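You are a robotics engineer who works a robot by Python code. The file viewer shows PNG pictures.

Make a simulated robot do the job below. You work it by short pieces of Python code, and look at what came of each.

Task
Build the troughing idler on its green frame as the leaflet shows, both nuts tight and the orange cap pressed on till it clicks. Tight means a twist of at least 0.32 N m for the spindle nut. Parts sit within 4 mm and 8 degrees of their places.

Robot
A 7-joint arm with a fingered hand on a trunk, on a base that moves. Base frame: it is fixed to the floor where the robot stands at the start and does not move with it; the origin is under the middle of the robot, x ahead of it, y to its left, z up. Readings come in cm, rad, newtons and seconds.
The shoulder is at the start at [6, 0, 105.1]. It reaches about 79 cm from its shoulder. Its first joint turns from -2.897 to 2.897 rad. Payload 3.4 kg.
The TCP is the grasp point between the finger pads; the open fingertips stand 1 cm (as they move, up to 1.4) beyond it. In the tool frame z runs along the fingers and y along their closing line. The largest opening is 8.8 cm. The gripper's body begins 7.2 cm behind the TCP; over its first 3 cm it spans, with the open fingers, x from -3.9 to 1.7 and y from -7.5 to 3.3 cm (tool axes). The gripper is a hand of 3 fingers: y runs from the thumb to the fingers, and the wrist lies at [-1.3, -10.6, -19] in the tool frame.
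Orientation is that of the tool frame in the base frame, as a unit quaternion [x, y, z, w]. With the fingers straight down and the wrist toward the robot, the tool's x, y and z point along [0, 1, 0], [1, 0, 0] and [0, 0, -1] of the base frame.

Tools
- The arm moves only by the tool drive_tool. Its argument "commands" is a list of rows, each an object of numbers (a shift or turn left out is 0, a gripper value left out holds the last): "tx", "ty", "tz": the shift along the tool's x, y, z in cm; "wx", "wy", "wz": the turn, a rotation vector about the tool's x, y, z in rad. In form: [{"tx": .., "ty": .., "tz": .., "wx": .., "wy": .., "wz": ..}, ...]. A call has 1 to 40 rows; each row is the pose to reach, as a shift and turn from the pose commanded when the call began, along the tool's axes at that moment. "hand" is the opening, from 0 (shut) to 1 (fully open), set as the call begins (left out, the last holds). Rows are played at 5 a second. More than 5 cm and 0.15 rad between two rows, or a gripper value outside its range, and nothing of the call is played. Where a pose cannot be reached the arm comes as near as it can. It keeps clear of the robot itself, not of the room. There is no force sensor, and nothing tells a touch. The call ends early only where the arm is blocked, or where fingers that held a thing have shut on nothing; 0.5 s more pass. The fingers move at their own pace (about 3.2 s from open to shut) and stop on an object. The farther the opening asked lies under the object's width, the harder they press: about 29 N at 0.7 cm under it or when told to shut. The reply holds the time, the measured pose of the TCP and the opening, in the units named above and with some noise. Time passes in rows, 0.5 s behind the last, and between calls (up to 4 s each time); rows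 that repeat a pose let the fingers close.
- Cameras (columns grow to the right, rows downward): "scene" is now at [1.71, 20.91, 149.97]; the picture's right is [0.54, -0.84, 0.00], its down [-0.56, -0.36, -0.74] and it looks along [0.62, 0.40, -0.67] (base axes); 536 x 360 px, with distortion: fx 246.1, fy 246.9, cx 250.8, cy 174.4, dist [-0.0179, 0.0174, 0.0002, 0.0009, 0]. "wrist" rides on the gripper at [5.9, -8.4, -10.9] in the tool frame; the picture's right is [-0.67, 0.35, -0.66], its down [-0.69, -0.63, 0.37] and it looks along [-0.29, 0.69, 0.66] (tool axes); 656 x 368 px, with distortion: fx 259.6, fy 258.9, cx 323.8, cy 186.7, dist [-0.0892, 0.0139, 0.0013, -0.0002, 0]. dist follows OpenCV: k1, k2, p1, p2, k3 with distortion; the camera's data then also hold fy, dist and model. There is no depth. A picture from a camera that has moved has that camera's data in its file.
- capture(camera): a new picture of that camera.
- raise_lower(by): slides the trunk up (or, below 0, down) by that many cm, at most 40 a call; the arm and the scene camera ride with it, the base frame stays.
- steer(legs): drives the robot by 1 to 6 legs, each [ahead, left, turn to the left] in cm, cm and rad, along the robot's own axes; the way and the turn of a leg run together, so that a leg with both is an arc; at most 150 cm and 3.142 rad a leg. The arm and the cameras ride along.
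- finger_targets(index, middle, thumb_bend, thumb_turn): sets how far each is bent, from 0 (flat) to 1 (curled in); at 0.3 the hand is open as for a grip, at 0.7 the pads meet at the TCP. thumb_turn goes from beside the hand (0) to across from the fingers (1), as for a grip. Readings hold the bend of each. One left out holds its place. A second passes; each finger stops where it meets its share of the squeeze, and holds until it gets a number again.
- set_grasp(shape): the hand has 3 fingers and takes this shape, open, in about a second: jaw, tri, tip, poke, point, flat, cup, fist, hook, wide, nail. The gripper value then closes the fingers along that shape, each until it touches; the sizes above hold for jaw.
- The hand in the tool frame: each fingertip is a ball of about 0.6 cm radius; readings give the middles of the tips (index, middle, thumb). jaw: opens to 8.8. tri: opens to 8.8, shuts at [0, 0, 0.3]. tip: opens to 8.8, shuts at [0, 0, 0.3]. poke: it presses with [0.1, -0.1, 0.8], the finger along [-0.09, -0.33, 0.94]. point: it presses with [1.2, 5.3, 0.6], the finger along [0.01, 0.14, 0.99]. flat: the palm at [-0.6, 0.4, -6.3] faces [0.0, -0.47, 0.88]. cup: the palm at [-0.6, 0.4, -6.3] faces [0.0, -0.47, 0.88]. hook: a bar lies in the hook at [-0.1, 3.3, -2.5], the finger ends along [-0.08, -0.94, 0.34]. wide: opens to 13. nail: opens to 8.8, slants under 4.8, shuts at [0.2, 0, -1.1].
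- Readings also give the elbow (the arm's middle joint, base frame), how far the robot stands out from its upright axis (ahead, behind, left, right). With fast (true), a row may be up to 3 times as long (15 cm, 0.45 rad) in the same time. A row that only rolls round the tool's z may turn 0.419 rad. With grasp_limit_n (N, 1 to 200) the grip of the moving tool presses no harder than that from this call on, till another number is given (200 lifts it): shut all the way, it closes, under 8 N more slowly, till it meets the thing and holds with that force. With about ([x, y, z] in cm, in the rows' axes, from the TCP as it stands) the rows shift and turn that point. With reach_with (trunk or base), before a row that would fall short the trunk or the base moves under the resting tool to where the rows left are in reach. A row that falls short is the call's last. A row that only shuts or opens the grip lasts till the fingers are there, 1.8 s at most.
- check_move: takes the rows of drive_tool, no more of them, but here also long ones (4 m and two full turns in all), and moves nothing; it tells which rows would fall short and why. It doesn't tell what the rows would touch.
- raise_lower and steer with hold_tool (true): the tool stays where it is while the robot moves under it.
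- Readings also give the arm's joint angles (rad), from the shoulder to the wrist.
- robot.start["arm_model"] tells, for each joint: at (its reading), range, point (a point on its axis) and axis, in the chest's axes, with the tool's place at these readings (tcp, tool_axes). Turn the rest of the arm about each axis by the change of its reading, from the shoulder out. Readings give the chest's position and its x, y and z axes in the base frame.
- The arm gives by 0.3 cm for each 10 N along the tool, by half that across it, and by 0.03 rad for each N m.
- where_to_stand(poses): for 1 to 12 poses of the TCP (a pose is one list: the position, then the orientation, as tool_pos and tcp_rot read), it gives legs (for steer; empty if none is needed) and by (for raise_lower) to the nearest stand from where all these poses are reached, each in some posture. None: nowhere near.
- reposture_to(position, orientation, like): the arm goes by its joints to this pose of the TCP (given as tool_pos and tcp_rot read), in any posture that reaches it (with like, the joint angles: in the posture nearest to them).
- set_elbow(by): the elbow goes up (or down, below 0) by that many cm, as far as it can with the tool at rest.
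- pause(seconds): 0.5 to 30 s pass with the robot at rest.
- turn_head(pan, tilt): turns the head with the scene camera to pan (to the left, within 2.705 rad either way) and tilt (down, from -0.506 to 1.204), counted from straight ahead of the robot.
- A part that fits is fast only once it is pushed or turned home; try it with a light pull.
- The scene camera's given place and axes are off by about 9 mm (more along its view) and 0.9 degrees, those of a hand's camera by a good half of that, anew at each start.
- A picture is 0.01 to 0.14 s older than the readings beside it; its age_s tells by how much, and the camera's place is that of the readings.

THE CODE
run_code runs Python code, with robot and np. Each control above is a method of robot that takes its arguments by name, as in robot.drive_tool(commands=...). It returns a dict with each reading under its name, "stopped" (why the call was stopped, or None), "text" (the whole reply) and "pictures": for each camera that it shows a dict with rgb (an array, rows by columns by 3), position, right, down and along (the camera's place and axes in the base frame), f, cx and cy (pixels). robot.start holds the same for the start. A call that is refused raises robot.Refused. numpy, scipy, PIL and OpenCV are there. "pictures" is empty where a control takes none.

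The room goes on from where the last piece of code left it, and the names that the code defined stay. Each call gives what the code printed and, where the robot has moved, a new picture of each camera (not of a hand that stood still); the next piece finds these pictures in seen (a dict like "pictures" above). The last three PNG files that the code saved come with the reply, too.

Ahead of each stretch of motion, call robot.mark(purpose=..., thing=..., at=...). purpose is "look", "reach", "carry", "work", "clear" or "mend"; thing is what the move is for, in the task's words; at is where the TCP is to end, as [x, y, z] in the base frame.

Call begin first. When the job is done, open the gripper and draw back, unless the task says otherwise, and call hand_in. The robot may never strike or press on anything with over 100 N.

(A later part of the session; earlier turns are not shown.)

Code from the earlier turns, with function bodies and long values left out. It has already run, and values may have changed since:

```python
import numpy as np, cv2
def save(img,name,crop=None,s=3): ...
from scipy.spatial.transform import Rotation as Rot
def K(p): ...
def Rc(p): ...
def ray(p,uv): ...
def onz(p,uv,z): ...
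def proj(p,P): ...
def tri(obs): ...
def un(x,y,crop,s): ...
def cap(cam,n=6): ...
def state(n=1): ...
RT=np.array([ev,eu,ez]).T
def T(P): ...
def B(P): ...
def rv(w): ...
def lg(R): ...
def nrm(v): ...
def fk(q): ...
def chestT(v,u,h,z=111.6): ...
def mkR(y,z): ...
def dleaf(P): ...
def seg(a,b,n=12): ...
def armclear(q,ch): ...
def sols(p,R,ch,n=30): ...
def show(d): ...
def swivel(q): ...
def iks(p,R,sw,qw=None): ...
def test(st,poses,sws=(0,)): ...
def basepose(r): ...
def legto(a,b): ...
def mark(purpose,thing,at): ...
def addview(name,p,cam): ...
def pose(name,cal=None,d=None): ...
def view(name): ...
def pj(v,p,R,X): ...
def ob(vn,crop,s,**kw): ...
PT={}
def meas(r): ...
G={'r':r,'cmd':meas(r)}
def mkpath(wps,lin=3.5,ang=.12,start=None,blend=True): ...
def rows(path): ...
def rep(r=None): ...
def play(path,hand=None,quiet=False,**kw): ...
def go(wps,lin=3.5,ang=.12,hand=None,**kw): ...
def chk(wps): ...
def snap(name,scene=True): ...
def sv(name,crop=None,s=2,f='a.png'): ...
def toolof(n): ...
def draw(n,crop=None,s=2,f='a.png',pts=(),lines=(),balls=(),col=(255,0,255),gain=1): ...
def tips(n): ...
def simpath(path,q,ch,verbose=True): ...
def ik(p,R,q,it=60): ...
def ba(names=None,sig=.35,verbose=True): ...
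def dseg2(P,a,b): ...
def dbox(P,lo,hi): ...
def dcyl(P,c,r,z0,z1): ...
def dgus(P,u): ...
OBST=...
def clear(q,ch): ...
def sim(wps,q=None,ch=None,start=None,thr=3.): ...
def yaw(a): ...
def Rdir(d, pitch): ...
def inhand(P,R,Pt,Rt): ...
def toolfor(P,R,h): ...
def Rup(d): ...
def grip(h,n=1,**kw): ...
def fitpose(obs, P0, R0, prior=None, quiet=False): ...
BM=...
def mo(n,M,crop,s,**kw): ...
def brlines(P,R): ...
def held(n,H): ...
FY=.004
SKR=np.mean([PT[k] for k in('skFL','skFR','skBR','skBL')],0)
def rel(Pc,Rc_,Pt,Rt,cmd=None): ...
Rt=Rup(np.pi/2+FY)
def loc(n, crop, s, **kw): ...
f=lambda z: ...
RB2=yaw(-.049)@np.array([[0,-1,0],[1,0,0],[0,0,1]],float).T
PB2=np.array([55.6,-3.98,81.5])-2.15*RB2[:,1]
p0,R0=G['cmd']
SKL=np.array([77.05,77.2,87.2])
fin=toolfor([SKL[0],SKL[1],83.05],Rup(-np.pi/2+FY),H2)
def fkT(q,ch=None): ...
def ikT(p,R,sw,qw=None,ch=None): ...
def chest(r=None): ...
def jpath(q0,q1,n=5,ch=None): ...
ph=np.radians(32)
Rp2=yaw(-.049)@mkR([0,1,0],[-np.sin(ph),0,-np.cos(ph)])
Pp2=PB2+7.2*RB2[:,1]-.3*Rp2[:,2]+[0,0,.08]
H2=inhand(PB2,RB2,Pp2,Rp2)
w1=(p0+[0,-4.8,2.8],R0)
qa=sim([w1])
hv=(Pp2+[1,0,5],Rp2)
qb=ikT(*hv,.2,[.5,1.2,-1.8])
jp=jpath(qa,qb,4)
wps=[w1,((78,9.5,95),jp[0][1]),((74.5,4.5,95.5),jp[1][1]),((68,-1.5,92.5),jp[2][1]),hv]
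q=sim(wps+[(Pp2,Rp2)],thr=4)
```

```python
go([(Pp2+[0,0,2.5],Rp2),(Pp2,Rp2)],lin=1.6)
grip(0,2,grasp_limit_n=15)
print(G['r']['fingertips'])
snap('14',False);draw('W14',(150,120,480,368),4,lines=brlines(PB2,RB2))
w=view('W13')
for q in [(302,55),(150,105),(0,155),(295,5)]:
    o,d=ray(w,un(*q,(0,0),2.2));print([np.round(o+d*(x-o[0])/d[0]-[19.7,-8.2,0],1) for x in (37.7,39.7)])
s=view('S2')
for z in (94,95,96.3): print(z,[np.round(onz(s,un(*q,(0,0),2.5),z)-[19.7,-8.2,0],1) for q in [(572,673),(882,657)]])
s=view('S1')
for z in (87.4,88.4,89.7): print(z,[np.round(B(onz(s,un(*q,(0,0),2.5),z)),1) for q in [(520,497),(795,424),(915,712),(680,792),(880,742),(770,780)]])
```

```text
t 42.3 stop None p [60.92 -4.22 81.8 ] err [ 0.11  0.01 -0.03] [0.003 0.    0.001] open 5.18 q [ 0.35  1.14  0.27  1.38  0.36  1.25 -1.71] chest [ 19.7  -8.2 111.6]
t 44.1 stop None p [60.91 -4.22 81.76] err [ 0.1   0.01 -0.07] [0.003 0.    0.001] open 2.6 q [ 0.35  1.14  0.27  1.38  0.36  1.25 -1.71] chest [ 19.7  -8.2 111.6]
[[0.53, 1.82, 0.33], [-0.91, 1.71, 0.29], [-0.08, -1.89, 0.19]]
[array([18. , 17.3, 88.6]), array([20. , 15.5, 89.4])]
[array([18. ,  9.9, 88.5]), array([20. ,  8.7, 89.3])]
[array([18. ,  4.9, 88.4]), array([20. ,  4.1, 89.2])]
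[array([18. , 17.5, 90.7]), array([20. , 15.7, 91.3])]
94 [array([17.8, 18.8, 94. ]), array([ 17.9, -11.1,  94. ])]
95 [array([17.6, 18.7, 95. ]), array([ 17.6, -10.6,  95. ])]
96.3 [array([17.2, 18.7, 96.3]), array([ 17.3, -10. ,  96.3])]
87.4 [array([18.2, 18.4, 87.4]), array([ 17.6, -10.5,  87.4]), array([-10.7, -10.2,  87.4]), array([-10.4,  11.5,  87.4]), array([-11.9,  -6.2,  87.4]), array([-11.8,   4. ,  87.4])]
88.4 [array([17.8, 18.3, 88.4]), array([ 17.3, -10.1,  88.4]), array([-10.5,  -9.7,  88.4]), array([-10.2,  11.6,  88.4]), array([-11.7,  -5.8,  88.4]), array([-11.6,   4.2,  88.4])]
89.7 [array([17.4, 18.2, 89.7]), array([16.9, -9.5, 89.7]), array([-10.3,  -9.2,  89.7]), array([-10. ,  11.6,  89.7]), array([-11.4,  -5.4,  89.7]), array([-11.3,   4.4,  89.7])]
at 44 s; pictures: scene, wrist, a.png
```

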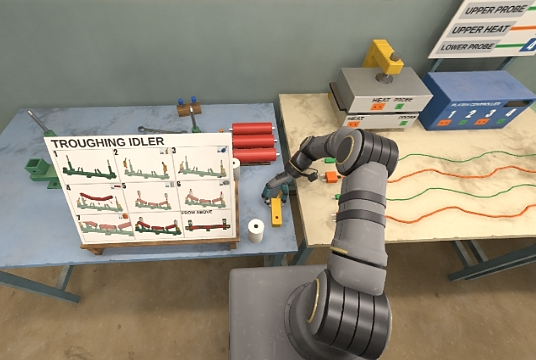

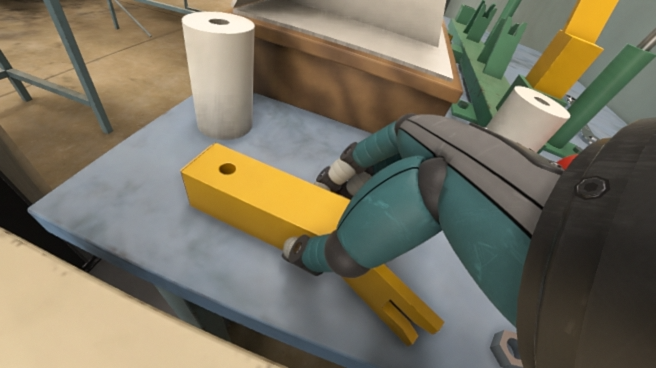

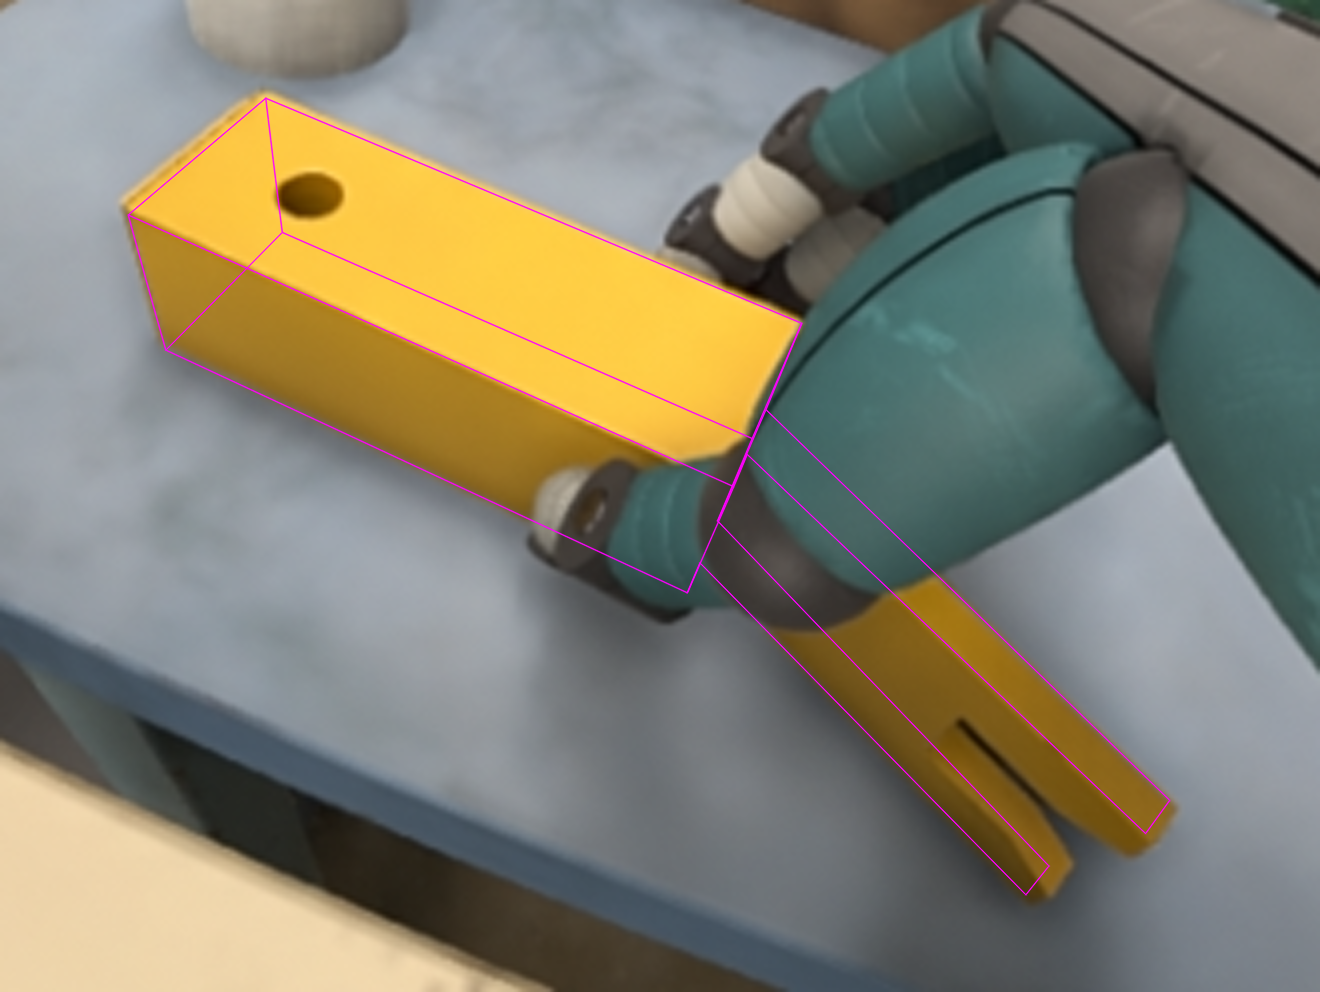

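```python
o=mo('W14',BM,(150,120),4,h_p=(311,194),fb_p=(270,93),fa_p=(129,213),fa_m=(167,349),to_p=(1179,805),ti_p=(1153,844),ti_m=(1032,903))
P14,R14=fitpose(o,PB2,RB2);H2=inhand(P14,R14,*toolof('W14'))
def simj(q0,q1,ch=None,extra=(),thr=6):
    ch=ch or chest();worst={};tr=[]
    for t in np.linspace(0,1,25):
        q=q0+(q1-q0)*t;c=clear(q,ch);p,R=fkT(q,ch);tr.append(p)
        for k,f in OBST.items():
            if len(extra):
                d=f(p+np.array(extra)@R.T).min()
                if d<c[k][0]:c[k]=(d,'held')
        for k,(d,n) in c.items():
            if d<thr and d<worst.get(k,(99,))[0]: worst[k]=(round(float(d),1),n,round(t,2))
    print(np.round(np.array(tr)[::4],1).tolist(),worst)
ex=[H2[0]+H2[1]@np.array(m) for m in BM.values()]
fin=toolfor([SKL[0],SKL[1],83.05],Rup(-np.pi/2+FY),H2)
lift=(Pp2+[2,-3,16],rv([0,-.25,0])@Rp2)
qa=sim([(Pp2+[0,0,4],Rp2),lift])
trav=(np.array([73,-4,125.]),fin[1])
qb=ikT(*trav,0,[-1.9,-.9,.6]);print(qb);simj(qa,qb,extra=ex)
chL=chestT(19.7,73,0)
sim([(fin[0]+[0,0,5.5],fin[1]),fin],q=qb,ch=chL,start=fkT(qb,chL),thr=6)
```

```text
res [ 0.2  0.7 -0.5  0.4 -0.2 -0.6  0.3 -0.5 -0.1  0.7  0.1 -0.6  0.1 -0. ] sd [0.012 0.022 0.029 0.005 0.005 0.003] 
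 P [53.501 -3.856 81.569] rot [ 0.003 -0.011 -0.012]
0 [60.8 -4.2 85.8] [ 0.36  1.02  0.29  1.45  0.37  1.29 -1.68] sw 0.25 dq 0.04  {'table': (1.6, 'ftip')}
1 [62.8 -7.2 97.8] [ 0.5   0.63  0.35  1.6   0.42  1.34 -1.78] sw 0.20 dq 0.05  {}
[ 0.194 -0.08   0.002  1.802 -2.029 -0.921  0.517]
[[62.8, -7.2, 97.8], [67.7, -16.8, 97.5], [74.7, -23.7, 103.9], [81.0, -24.2, 114.1], [83.5, -18.3, 123.1], [80.7, -9.7, 126.8], [73.0, -4.0, 125.0]] {}
0 [76.9 77.2 96.1] [ 0.2   0.56  0.03  2.01 -1.26 -0.82 -0.61] sw 0.02 dq 0.06  {}
1 [76.9 77.2 90.6] [ 0.2   0.73  0.04  1.96 -1.16 -0.86 -0.77] sw 0.02 dq 0.04  {}
at 44 s; pictures: none, as the robot has not moved
```

```python
def repost(p,R,like):
    r=robot.reposture_to(position=[float(x) for x in B(p)],orientation=[float(x) for x in Rot.from_matrix(RT@R).as_quat()],like=[float(x) for x in like])
    G['r']=r;G['cmd']=(np.array(p,float),R) if not r['stopped'] else meas(r);rep();return not r['stopped']
def drive(stands,**kw):
    a=basepose(G['r']);legs=[];c0,R0=chest()
    for b in stands: legs.append(legto(a,b));a=b
    r=robot.steer(legs=legs,**kw);G['r']=r
    if r['stopped']: print(r['text'])
    if not kw.get('hold_tool'): G['cmd']=meas(r)
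    print('base',basepose(r));rep();return not r['stopped']
def head(pan,tilt): G['r']=robot.turn_head(pan=pan,tilt=tilt)
mark('carry','second yellow bracket',fin[0])
ok=go([(Pp2+[0,0,4],Rp2),lift],lin=3) and repost(*trav,qb)
print(G['r']['elbow'])
snap('15');draw('W15',None,2,lines=brlines(*held('W15',H2)))
```

```text
t 46.0 stop None p [62.88 -7.11 97.8 ] err [ 0.08  0.12 -0.03] [-0.002  0.    -0.001] open 2.51 q [ 0.5   0.64  0.36  1.6   0.42  1.34 -1.77] chest [ 19.7  -8.2 111.6]
Traceback (most recent call last):
  File "code41", line 14, in <module>
    ok=go([(Pp2+[0,0,4],Rp2),lift],lin=3) and repost(*trav,qb)
                                              ~~~~~~^^^^^^^^^^
  File "code41", line 3, in repost
    r=robot.reposture_to(position=[float(x) for x in B(p)],orientation=[float(x) for x in Rot.from_matrix(RT@R).as_quat()],like=[float(x) for x in like])
Refused: it found no way there; nothing moved
at 46 s; pictures: scene, wrist
```

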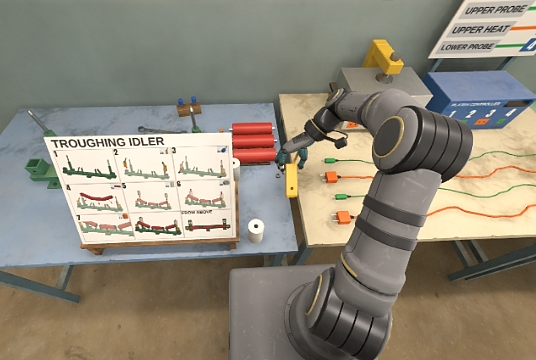

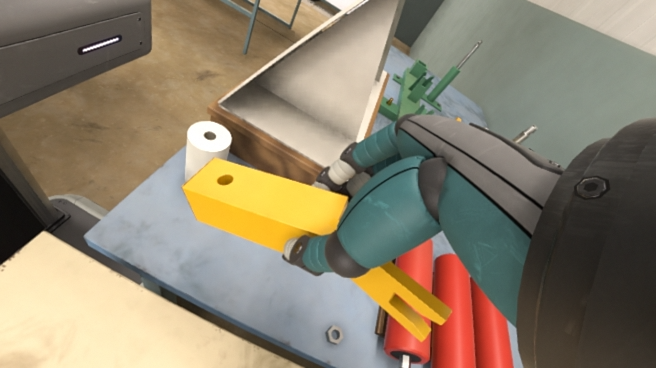

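```python
snap('15');sv('W15',(370,310,470,368),12)
qa=np.array(G['r']['joint angles'])
q1=np.array([.3,.35,.15,1.85,-.2,.25,-1.5]);q2=np.array([.2,.2,.05,1.9,-.6,-.3,-1.1])
wps=jpath(qa,q1,2)+jpath(q1,q2,1)+jpath(q2,qb,2)
sim(wps,thr=8)
```

```text
0 [ 69.2 -15.4  95.8] [ 0.37  0.49  0.22  1.72  0.13  0.8  -1.65] sw 0.10 dq 0.06  {}
1 [ 76.8 -20.2 102.3] [ 0.24  0.35  0.08  1.85 -0.11  0.25 -1.58] sw 0.03 dq 0.05  {}
2 [ 82.9 -16.5 116.8] [ 0.95  0.3   0.89  1.9  -0.15 -0.23 -1.72] sw 0.24 dq 0.12  {}
3 [ 81.1  -8.2 125.7] [ 1.45  0.74  1.72  1.85 -0.62  0.03 -1.57] sw 0.86 dq 0.14  {}
4 [ 73.  -4. 125.] [ 1.5   0.88  1.99  1.8  -0.48  0.65 -1.57] sw 1.10 dq 0.09  {}
at 46 s; pictures: a.png
```

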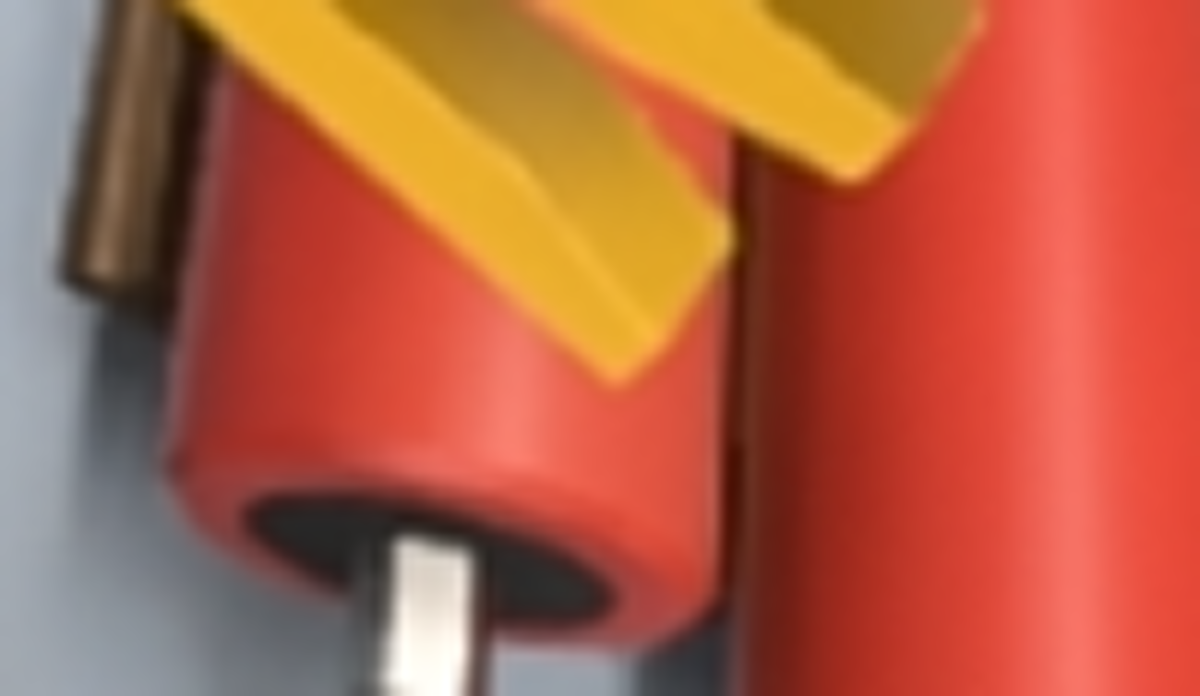

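```python
def dev(q0,q1):
    P=np.array([fkT(q0+(q1-q0)*t)[0] for t in np.linspace(0,1,25)]);return round(dseg2(P,P[0],P[-1]).max(),1),round(P[:,2].min(),1)
trav=(np.array([78,-6,124.]),rv([0,.25,0])@yaw(-.2)@fin[1])
qb=ikT(*trav,0,[-1.9,-.9,.6]);print(qb,dev(qa,qb));simj(qa,qb,extra=ex)
q=sim([(fin[0]+[0,0,5.5],fin[1]),fin],q=qb,ch=chL,start=fkT(qb,chL),thr=6)
for u in (10,30,50): simj(qb,qb,chestT(19.7,u,0),ex,thr=12)
if dev(qa,qb)[0]<18 and q[5]<0: repost(*trav,qb)
```

```text
[ 0.127  0.168 -0.001  1.426 -2.421 -0.934  1.09 ] (np.float64(21.6), np.float64(96.5))
[[62.9, -7.2, 97.8], [69.2, -17.7, 97.4], [78.1, -24.7, 104.8], [85.7, -23.9, 116.0], [88.5, -16.3, 124.8], [85.4, -8.1, 126.8], [78.0, -6.0, 124.0]] {}
0 [76.9 77.2 96.1] [ 0.3   0.57  0.14  2.01 -1.28 -0.78 -0.63] sw 0.08 dq 0.10  {}
1 [76.9 77.2 90.6] [ 0.29  0.74  0.13  1.96 -1.18 -0.81 -0.8 ] sw 0.09 dq 0.05  {}
[[78.0, 12.2, 124.1], [78.0, 12.2, 124.1], [78.0, 12.2, 124.1], [78.0, 12.2, 124.1], [78.0, 12.2, 124.1], [78.0, 12.2, 124.1], [78.0, 12.2, 124.1]] {}
[[78.0, 32.2, 124.1], [78.0, 32.2, 124.1], [78.0, 32.2, 124.1], [78.0, 32.2, 124.1], [78.0, 32.2, 124.1], [78.0, 32.2, 124.1], [78.0, 32.2, 124.1]] {}
[[78.0, 52.2, 124.1], [78.0, 52.2, 124.1], [78.0, 52.2, 124.1], [78.0, 52.2, 124.1], [78.0, 52.2, 124.1], [78.0, 52.2, 124.1], [78.0, 52.2, 124.1]] {}
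at 46 s; pictures: none, as the robot has not moved
```

```python
trav=(np.array([74,-6,123.5]),rv([0,-.05,0])@yaw(-.15)@fin[1]);qb=ikT(*trav,0,[-1.9,-.9,.6])
q1=np.array([.2,.1,.15,1.75,-.1,.55,-1.4]);mid=fkT(q1)
qm=sim([mid],thr=8);print(qb,dev(qm,qb));simj(qm,qb,extra=ex)
if dev(qm,qb)[0]<17:
    ok=go([mid]) and repost(*trav,qb)
    snap('16',False);draw('W16',None,2,lines=brlines(*held('W16',H2)))
```

```text
0 [ 75.6 -14.8 115.1] [ 0.33  0.1   0.28  1.75 -0.13  0.55 -1.38] sw 0.03 dq 0.07  {}
[ 0.186 -0.111  0.002  1.91  -1.937 -0.732  0.445] (np.float64(10.9), np.float64(115.1))
[[75.6, -14.8, 115.1], [77.9, -17.6, 119.4], [79.6, -17.8, 123.9], [80.4, -15.7, 127.1], [80.0, -12.1, 128.3], [77.9, -8.4, 126.9], [74.0, -6.0, 123.5]] {}
t 49.1 stop None p [ 75.77 -14.92 114.89] err [ 0.12 -0.1  -0.2 ] [ 0.002  0.001 -0.006] open 2.48 q [ 0.32  0.11  0.27  1.74 -0.13  0.55 -1.37] chest [ 19.7  -8.2 111.6]
Traceback (most recent call last):
  File "code44", line 6, in <module>
    ok=go([mid]) and repost(*trav,qb)
                     ~~~~~~^^^^^^^^^^
  File "code41", line 3, in repost
    r=robot.reposture_to(position=[float(x) for x in B(p)],orientation=[float(x) for x in Rot.from_matrix(RT@R).as_quat()],like=[float(x) for x in like])
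Refused: it found no way there; nothing moved
at 49 s; pictures: scene, wrist
```

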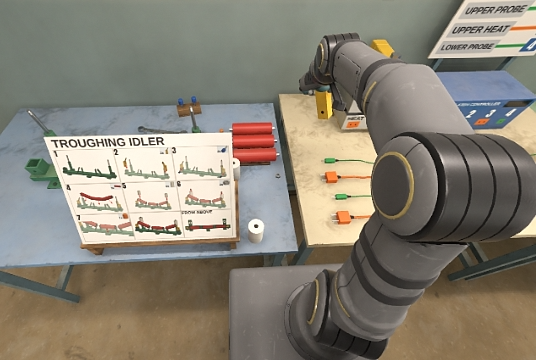

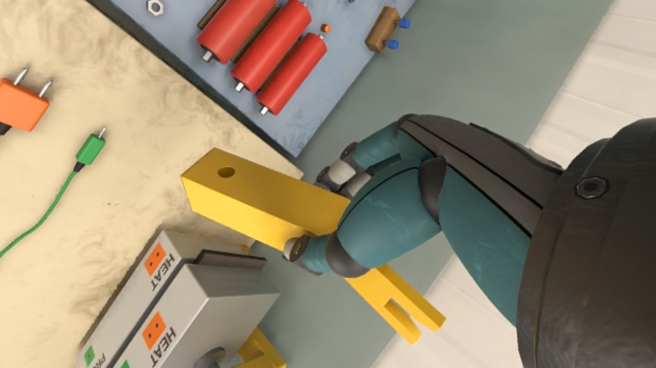

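```python
snap('16',False);sv('W16',(190,0,420,130),6)
chk([trav]);qa=np.array(G['r']['joint angles'])
print(robot.where_to_stand(poses=[[*map(float,B(fin[0])),*map(float,Rot.from_matrix(RT@fin[1]).as_quat())]])['text'])
for q2 in ([0,.25,0,1.85,-.4,-.75,-1.3],[-.4,.3,-.6,1.85,-.5,-.8,-1.1]):
    q2=np.array(q2);wps=jpath(qa,q2,3);q=sim(wps,thr=8);print(wps[-1][1]@H2[1][:,1])
    simj(q,q,chestT(19.7,30,0),ex,thr=12)
    for st_ in ((19.7,74,0),(19.7,82,0)):
        ch=chestT(*st_);sim([(fin[0]+[0,0,5.5],fin[1]),fin],q=q,ch=ch,start=fkT(q,ch),thr=8)
```

```text
every row is in reach
fingertips at the last pose, as now bent (base frame): [[71.7, 20.3, 122.9], [72.4, 20.5, 124.1], [72.5, 16.7, 123.4]]
legs: [[7.5, 45.0, 0.0]]
by: 0.0
0 [ 81.8 -13.6 117.8] [ 0.25  0.16  0.23  1.78 -0.27  0.12 -1.3 ] sw 0.04 dq 0.07  {}
1 [ 85.2 -10.3 121.8] [ 0.16  0.21  0.15  1.81 -0.29 -0.31 -1.35] sw 0.03 dq 0.06  {}
2 [ 85.5  -5.4 125.9] [ 0.17  0.25  0.19  1.85 -0.4  -0.74 -1.35] sw 0.05 dq 0.06  {}
[-0.654  0.209  0.727]
[[85.5, 32.8, 125.9], [85.5, 32.8, 125.9], [85.5, 32.8, 125.9], [85.5, 32.8, 125.9], [85.5, 32.8, 125.9], [85.5, 32.8, 125.9], [85.5, 32.8, 125.9]] {'board': (5.0, 'wrist', np.float64(1.0))}
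0 [76.9 77.2 96.1] [ 0.34  0.57  0.15  2.   -1.32 -0.78 -0.62] sw 0.08 dq 0.04  {'spL': (5.6, 'ttip')}
1 [76.9 77.2 90.6] [ 0.33  0.74  0.15  1.96 -1.22 -0.81 -0.79] sw 0.10 dq 0.05  {'spL': (6.6, 'ttip'), 'beam': (6.7, 'ftip')}
0 [76.9 77.2 96.1] [ 0.43  0.62  0.04  1.89 -1.52 -0.93 -0.51] sw 0.02 dq 0.05  {'spL': (6.8, 'ttip')}
1 [76.9 77.2 90.6] [ 0.44  0.79  0.05  1.85 -1.44 -0.94 -0.66] sw 0.04 dq 0.04  {'spL': (6.6, 'ttip'), 'beam': (6.7, 'ftip')}
0 [ 81.6 -17.  117.1] [ 0.19  0.18  0.11  1.78 -0.42  0.11 -1.13] sw 0.02 dq 0.08  {}
1 [ 85.  -16.1 120.7] [-0.16  0.24 -0.31  1.81 -0.38 -0.35 -1.19] sw -0.08 dq 0.14  {}
2 [ 85.4 -11.8 125. ] [-0.13  0.26 -0.29  1.85 -0.5  -0.77 -1.19] sw -0.08 dq 0.06  {}
[-0.614  0.295  0.733]
[[85.5, 26.4, 125.0], [85.5, 26.4, 125.0], [85.5, 26.4, 125.0], [85.5, 26.4, 125.0], [85.5, 26.4, 125.0], [85.5, 26.4, 125.0], [85.5, 26.4, 125.0]] {'board': (4.8, 'wrist', np.float64(1.0)), 'gusR': (10.7, 'wrist', np.float64(0.0))}
0 [76.9 77.2 96.1] [-0.01  0.58 -0.23  2.   -1.22 -0.94 -0.56] sw -0.13 dq 0.04  {'spL': (5.0, 'ttip')}
1 [76.9 77.2 90.6] [ 0.01  0.75 -0.21  1.96 -1.12 -0.99 -0.7 ] sw -0.15 dq 0.04  {'spL': (6.6, 'ttip'), 'beam': (6.7, 'ftip')}
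0 [76.9 77.2 96.1] [ 0.11  0.65 -0.33  1.89 -1.38 -1.1  -0.49] sw -0.20 dq 0.05  {'spL': (5.9, 'ttip')}
1 [76.9 77.2 90.6] [ 0.14  0.82 -0.29  1.85 -1.29 -1.12 -0.61] sw -0.22 dq 0.04  {'spL': (6.6, 'ttip'), 'beam': (6.7, 'ftip')}
at 49 s; pictures: scene, wrist, a.png
```

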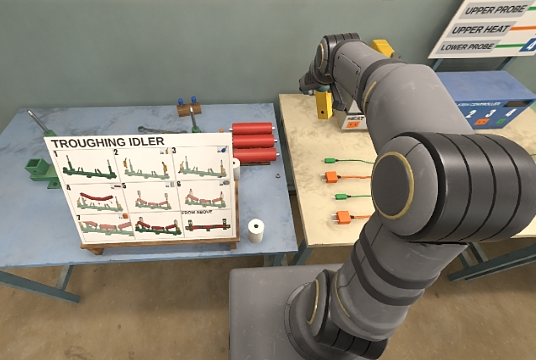

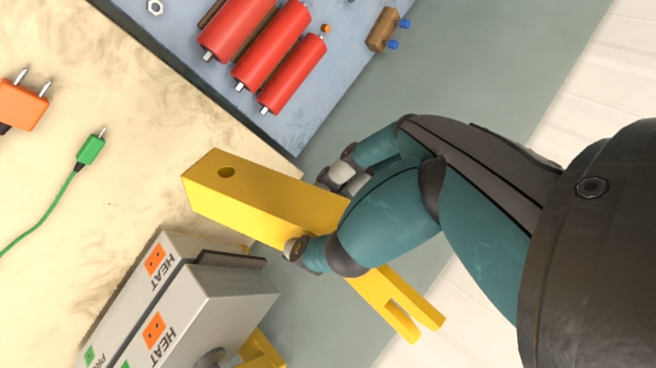

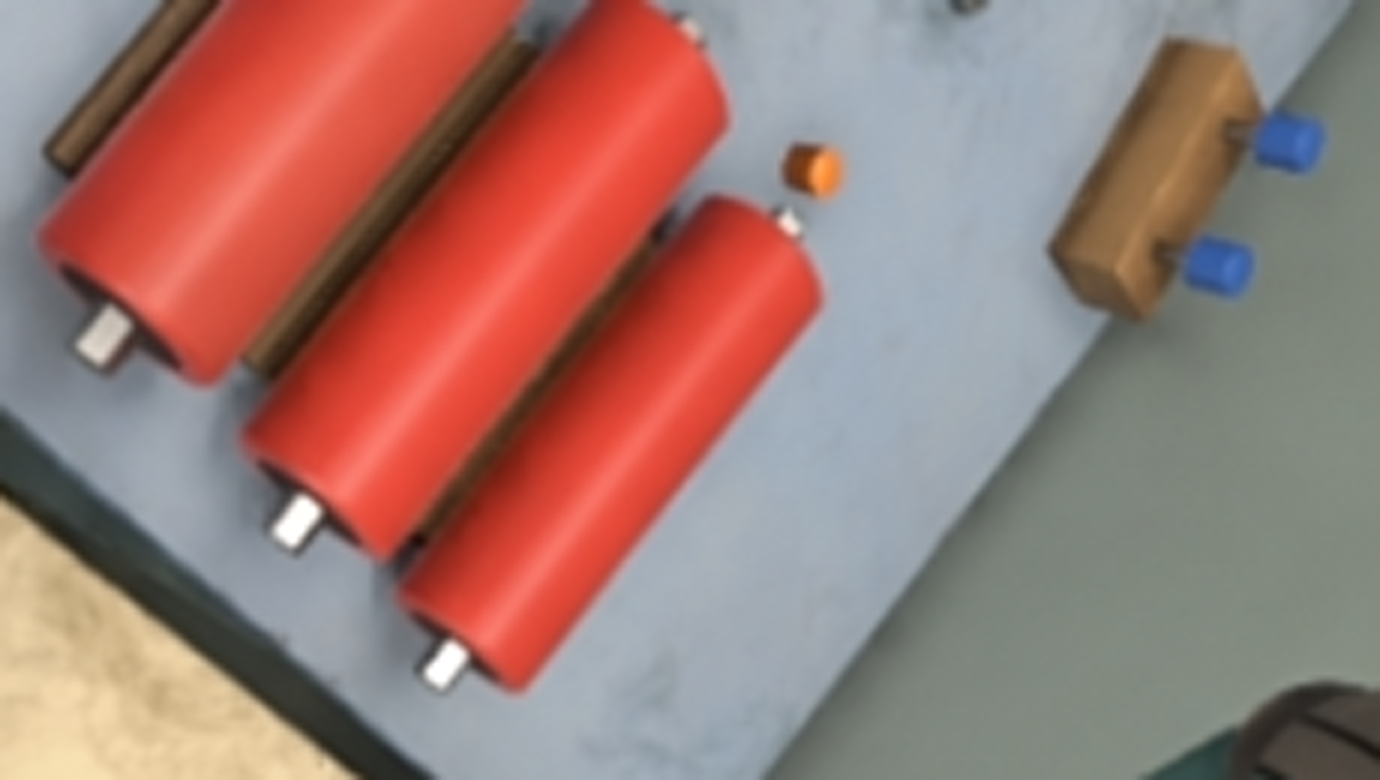

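```python
q2=np.array([.1,.13,.1,1.85,-.35,-.55,-1.3]);wps=jpath(qa,q2,3);q=sim(wps,thr=8)
ch=chestT(19.7,74,0);qf=sim([(fin[0]+[-2,0,12],fin[1]),(fin[0]+[0,0,5.5],fin[1]),fin],q=q,ch=ch,start=fkT(q,ch),thr=8)
if qf[5]<-.5:
    go(wps)
    q=np.array(G['r']['joint angles']);c=clear(q,chestT(19.7,30,0));print(c['board'])
    if c['board'][0]>5:
        drive([(19.7,73,0)])
        head(-.45,.85)
        snap('17');draw('S17',None,2.6,pts=[PT[k] for k in('boltL','nip','spL','spR','boltLB','p1','p2','lTL','sockL')])
```

```text
0 [ 80.7 -13.8 118.8] [ 0.28  0.12  0.26  1.78 -0.23  0.19 -1.33] sw 0.03 dq 0.06  {}
1 [ 83.6 -11.3 123.8] [ 0.23  0.13  0.22  1.81 -0.25 -0.18 -1.36] sw 0.03 dq 0.06  {}
2 [ 84.1  -7.6 129. ] [ 0.25  0.13  0.26  1.85 -0.34 -0.54 -1.33] sw 0.04 dq 0.06  {}
0 [ 74.9  77.2 102.6] [ 0.42  0.33  0.23  2.1  -1.46 -0.76 -0.42] sw 0.07 dq 0.07  {}
1 [76.9 77.2 96.1] [ 0.4   0.58  0.23  2.   -1.33 -0.75 -0.63] sw 0.12 dq 0.05  {'spL': (6.9, 'ttip')}
2 [76.9 77.2 90.6] [ 0.4   0.75  0.22  1.96 -1.24 -0.78 -0.81] sw 0.15 dq 0.05  {'spL': (6.6, 'ttip'), 'beam': (6.7, 'ftip')}
t 51.8 stop None p [ 84.17  -7.57 129.  ] err [ 0.08  0.05 -0.03] [-0.003  0.001 -0.002] open 2.5 q [ 0.22  0.14  0.23  1.85 -0.34 -0.55 -1.32] chest [ 19.7  -8.2 111.6]
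(np.float64(8.442270015526326), 'cam')
base [20.672 74.146 -0.024]
t 56.3 stop None p [ 85.16  73.22 128.88] err [0. 0. 0.] [0. 0. 0.] open 2.45 q [ 0.22  0.14  0.23  1.85 -0.34 -0.55 -1.33] chest [ 20.7  74.1 111.6]
at 58 s; pictures: scene, wrist, a.png
```

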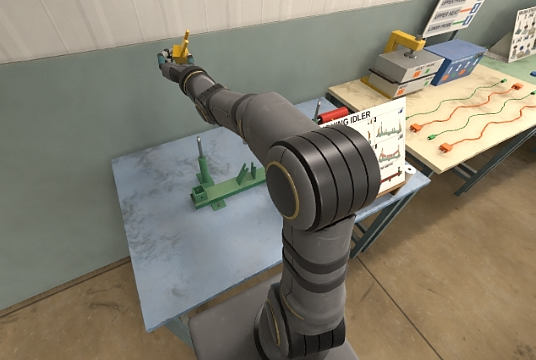

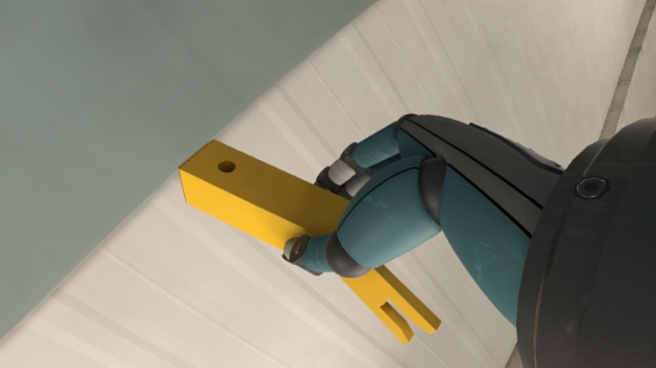

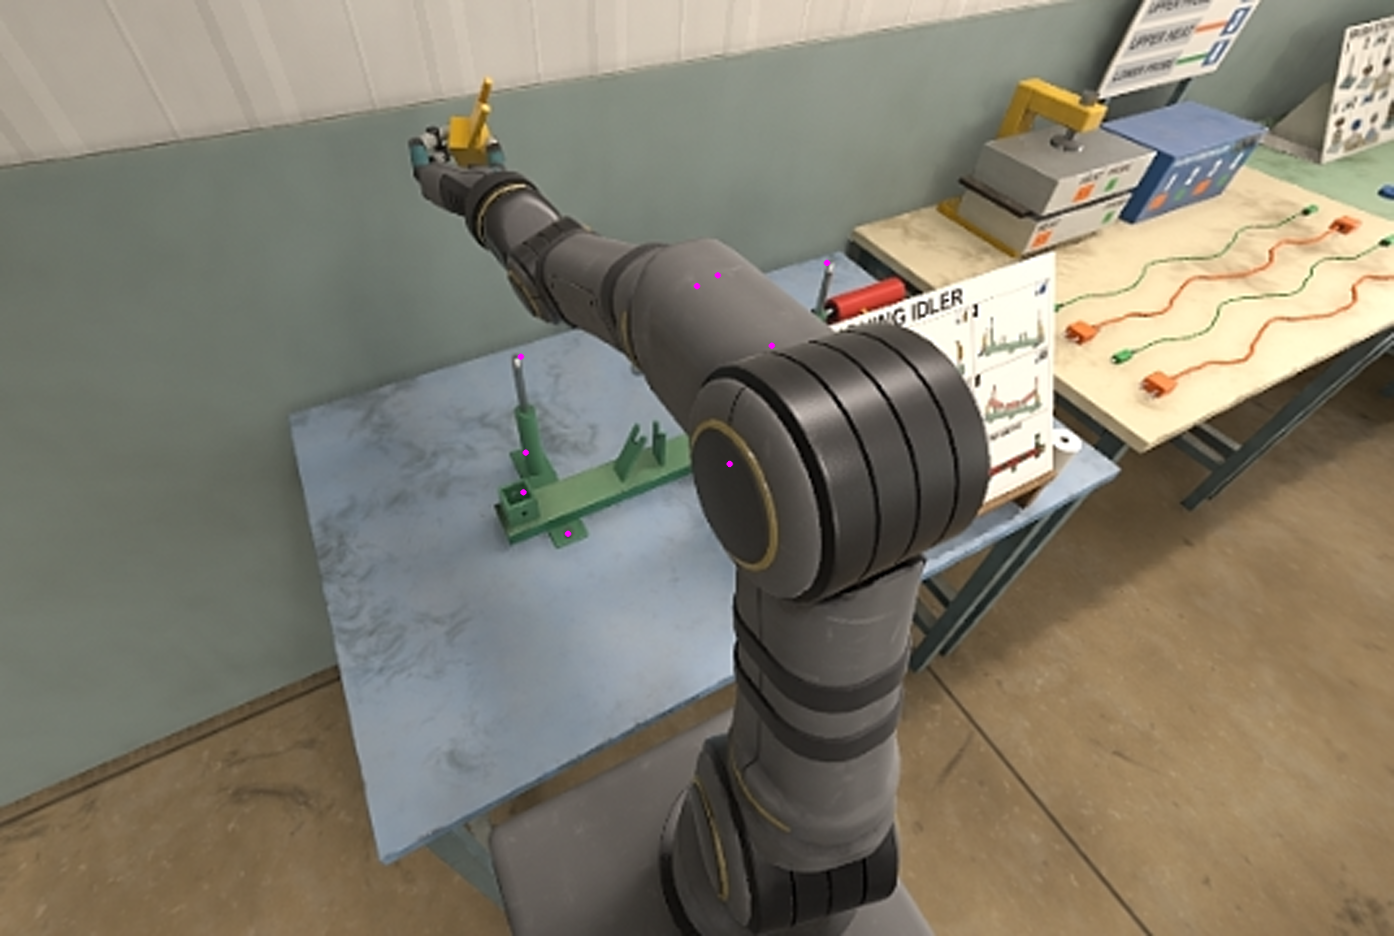

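```python
wps=[(fin[0]+[-1.5,0,14],fin[1]),(fin[0]+[0,0,6.3],fin[1])]
sim(wps,thr=6)
go(wps)
snap('18');draw('W18',(90,20,470,368),3.6,lines=brlines(*held('W18',H2)));sv('S18',(160,110,300,230),9,'b.png')
```

```text
0 [ 75.4  77.2 104.6] [ 0.38  0.27  0.21  2.11 -1.5  -0.77 -0.33] sw 0.05 dq 0.08  {}
1 [76.9 77.2 96.9] [ 0.37  0.53  0.21  2.05 -1.33 -0.77 -0.62] sw 0.11 dq 0.05  {}
t 60.2 stop None p [77.09 77.18 97.04] err [ 0.16 -0.05  0.17] [-0.004 -0.002 -0.   ] open 2.44 q [ 0.35  0.52  0.19  2.04 -1.34 -0.78 -0.61] chest [ 20.7  74.2 111.6]
at 60 s; pictures: scene, wrist, a.png, b.png
```

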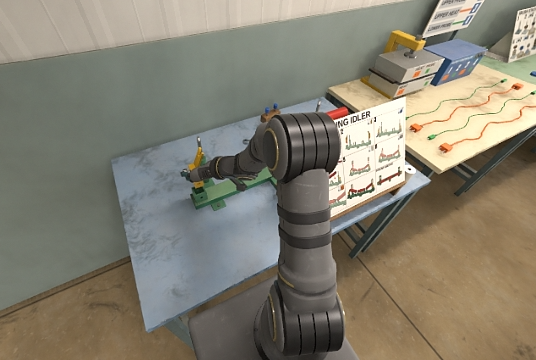

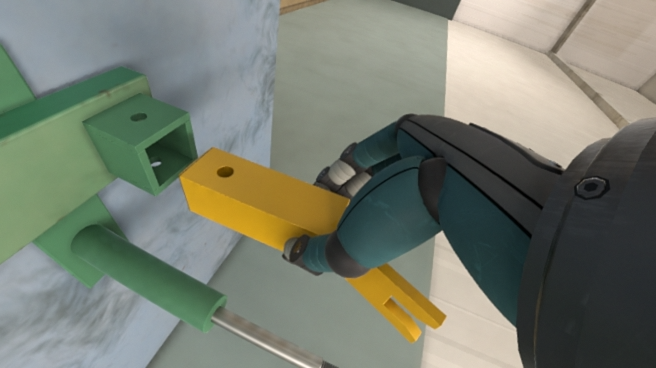

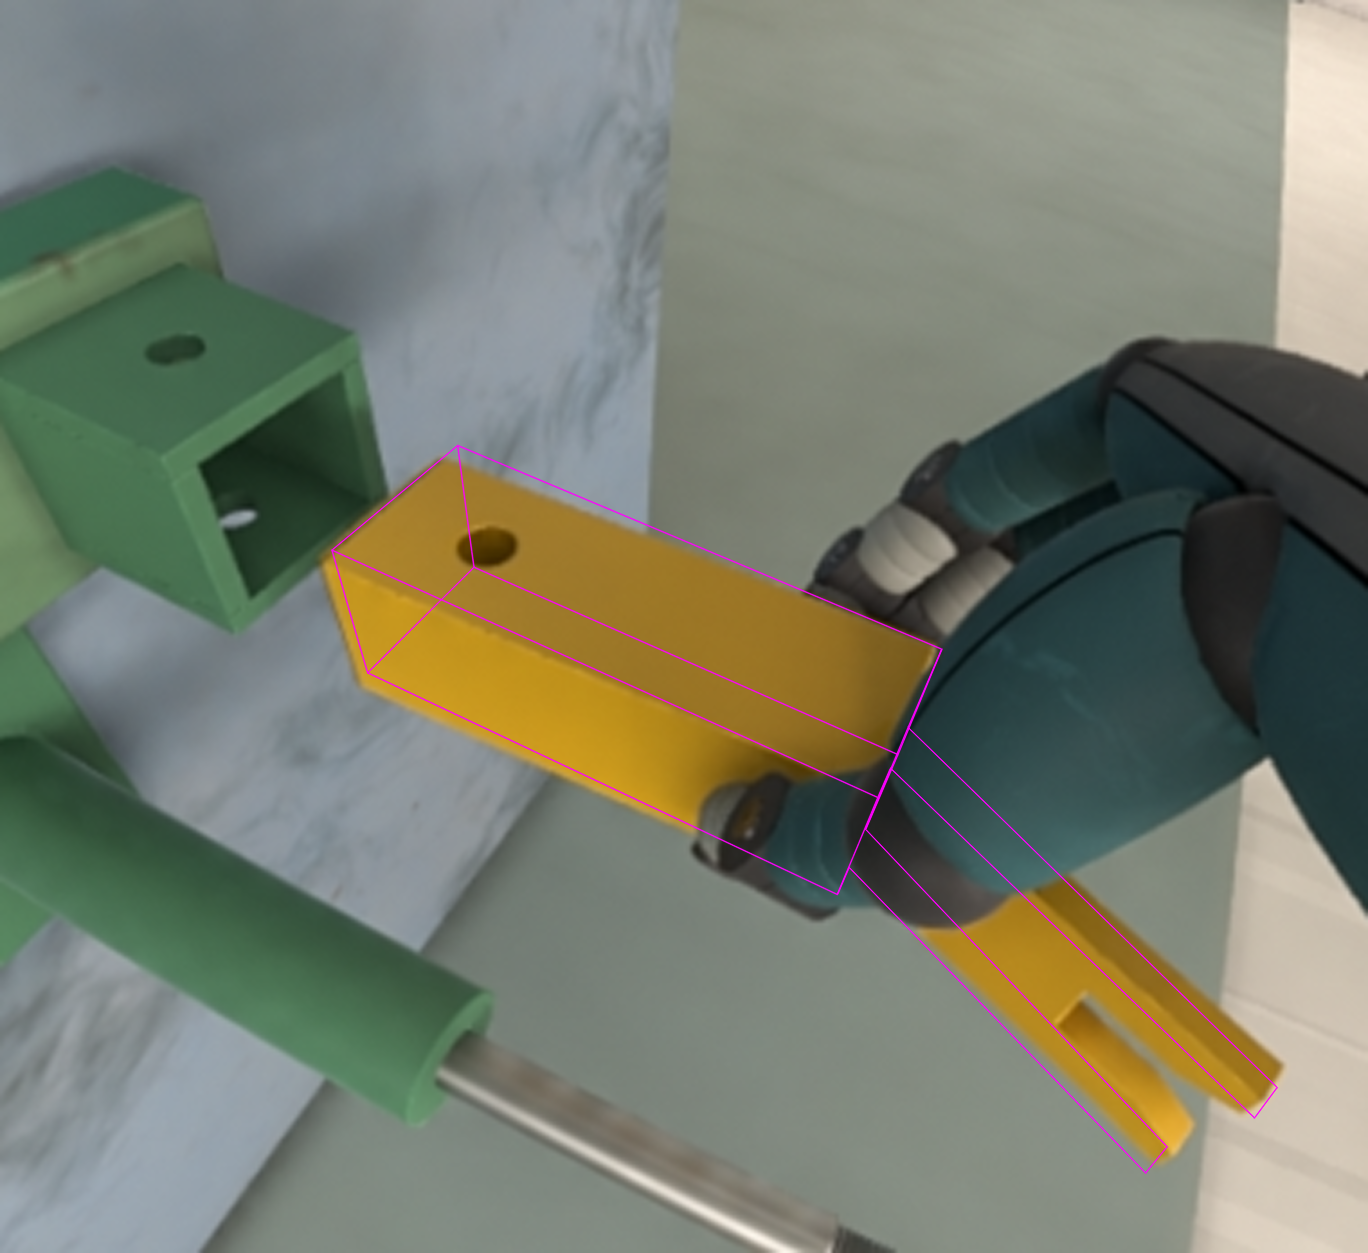

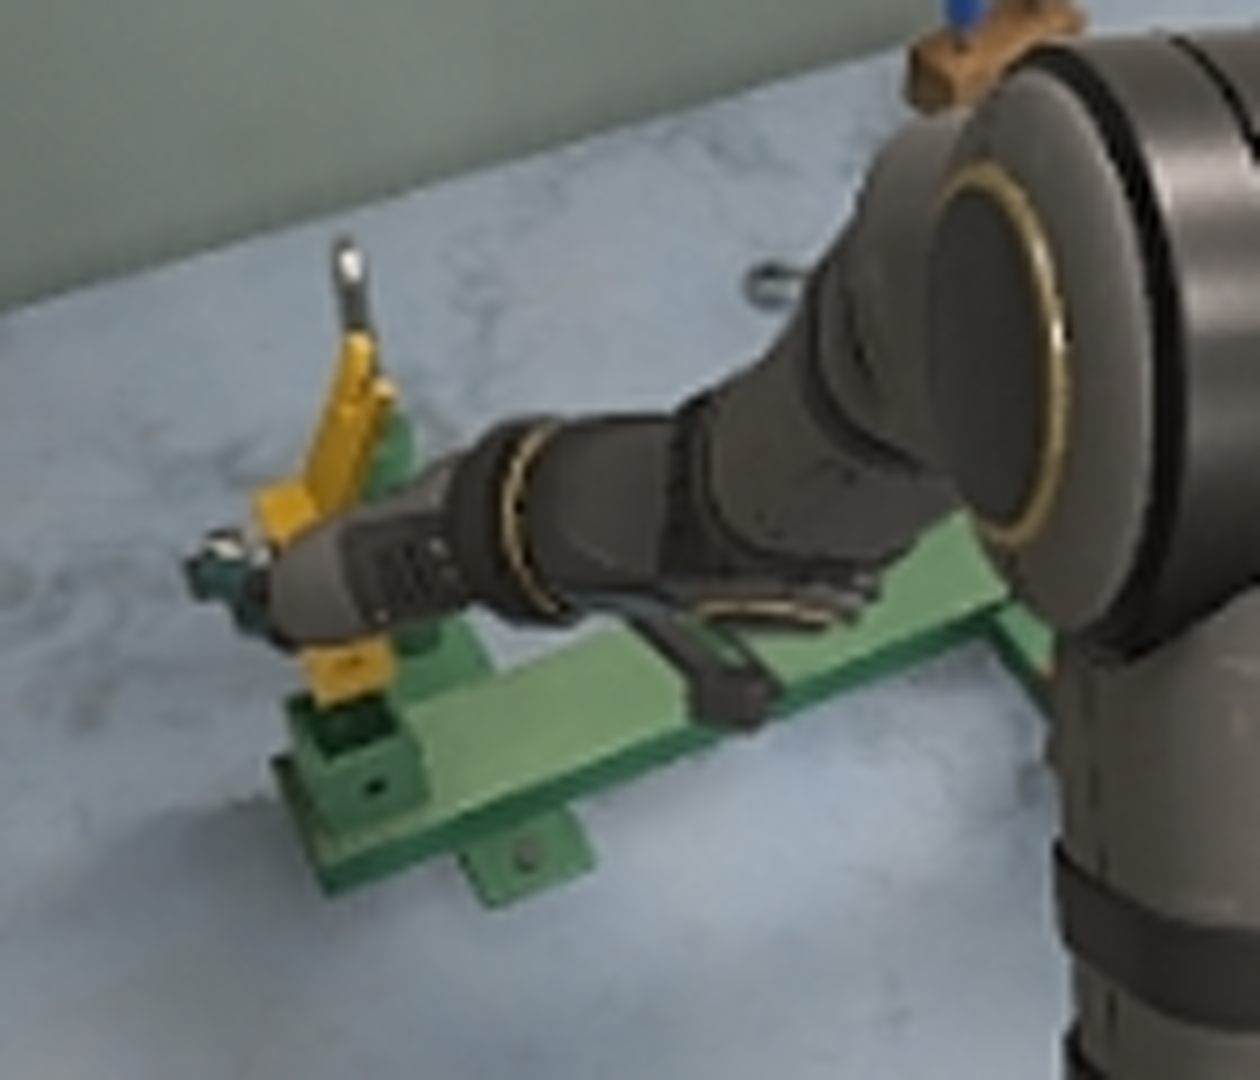

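```python
si,so=1.54,2.02
SM=dict(FL=(-si,si,0),FR=(-si,-si,0),BR=(si,-si,0),BL=(si,si,0),FLo=(-so,so,0),FRo=(-so,-so,0),BRo=(so,-so,0),BLo=(so,so,0),H=(-so,0,-1.93),FLb=(-so,so,-4.15),FRb=(-so,-so,-4.15),BRb=(so,-so,-4.15))
print({k:np.round(PT['sk'+k]-SKR,2) for k in SM if 'sk'+k in PT})
o=mo('W18',SM,(90,20),3.6,FL=(345,369),FR=(199,465),BR=(248,598),BL=(370,500),FLo=(356,333),FRo=(162,459),BRo=(233,634),H=(175,349),FLb=(186,264))
PS,RS=fitpose(o,SKL,yaw(FY),prior=[1,1,1,.003,.003,.006])
o=mo('W18',BM,(90,20),3.6,h_p=(487,547),fb_p=(447,458),fa_p=(328,566),fa_m=(365,687),to_p=(1283,1066),ti_p=(1262,1101),ti_m=(1160,1163))
P18,R18=fitpose(o,*held('W18',H2));H2=inhand(P18,R18,*toolof('W18'))
Rt2=Rup(-np.pi/2+FY);print(lg(R18@Rt2.T))
```

```text
{'FL': array([-1.54,  1.52, -0.03]), 'FR': array([-1.55, -1.55,  0.07]), 'BR': array([ 1.57, -1.47, -0.01]), 'BL': array([ 1.51,  1.5 , -0.03]), 'FLo': array([-2.01,  2.01, -0.04]), 'FRo': array([-1.95, -2.02, -0.02]), 'BRo': array([ 2.13, -1.92, -0.05]), 'H': array([-2.09, -0.04, -1.83]), 'FRb': array([-2.04, -2.04, -4.01])}
res [-1.   0.3 -0.3 -0.3  0.3  0.3 -0.1  0.3  0.2  0.3  0.1 -0.8  0.7  0.   0.9  0.4 -1.6 -0.6] sd [0.033 0.026 0.036 0.003 0.003 0.003] 
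 P [76.835 77.322 87.139] rot [ 0.007  0.002 -0.003]
res [ 0.2  0.   0.2  0.3 -0.9 -0.3  0.4  0.2  0.4  0.6 -0.  -0.5 -0.4 -0.2] sd [0.027 0.021 0.012 0.003 0.005 0.005] 
 P [77.392 76.985 89.42 ] rot [-0.014 -0.041 -0.003]
[-0.017 -0.041 -0.003]
at 60 s; pictures: none, as the robot has not moved
```

```python
FY=.007;Rt2=Rup(-np.pi/2+FY);SKL=PS.copy()
c0=G['cmd'];f=lambda z:rel(P18,R18,[PS[0],PS[1],z],Rt2,c0)
go([f(88.0),f(86.1)],lin=.6)
snap('19',False);draw('W19',(90,20,470,368),3.6,lines=brlines(*held('W19',H2)),pts=[PS+RS@np.array(m) for m in SM.values()])
```

```text
t 62.0 stop None p [76.58 77.5  93.62] err [-0.1   0.06  0.05] [ 0.002 -0.004  0.003] open 2.44 q [ 0.35  0.62  0.18  2.01 -1.33 -0.79 -0.65] chest [ 20.7  74.1 111.6]
at 62 s; pictures: scene, wrist, a.png
```

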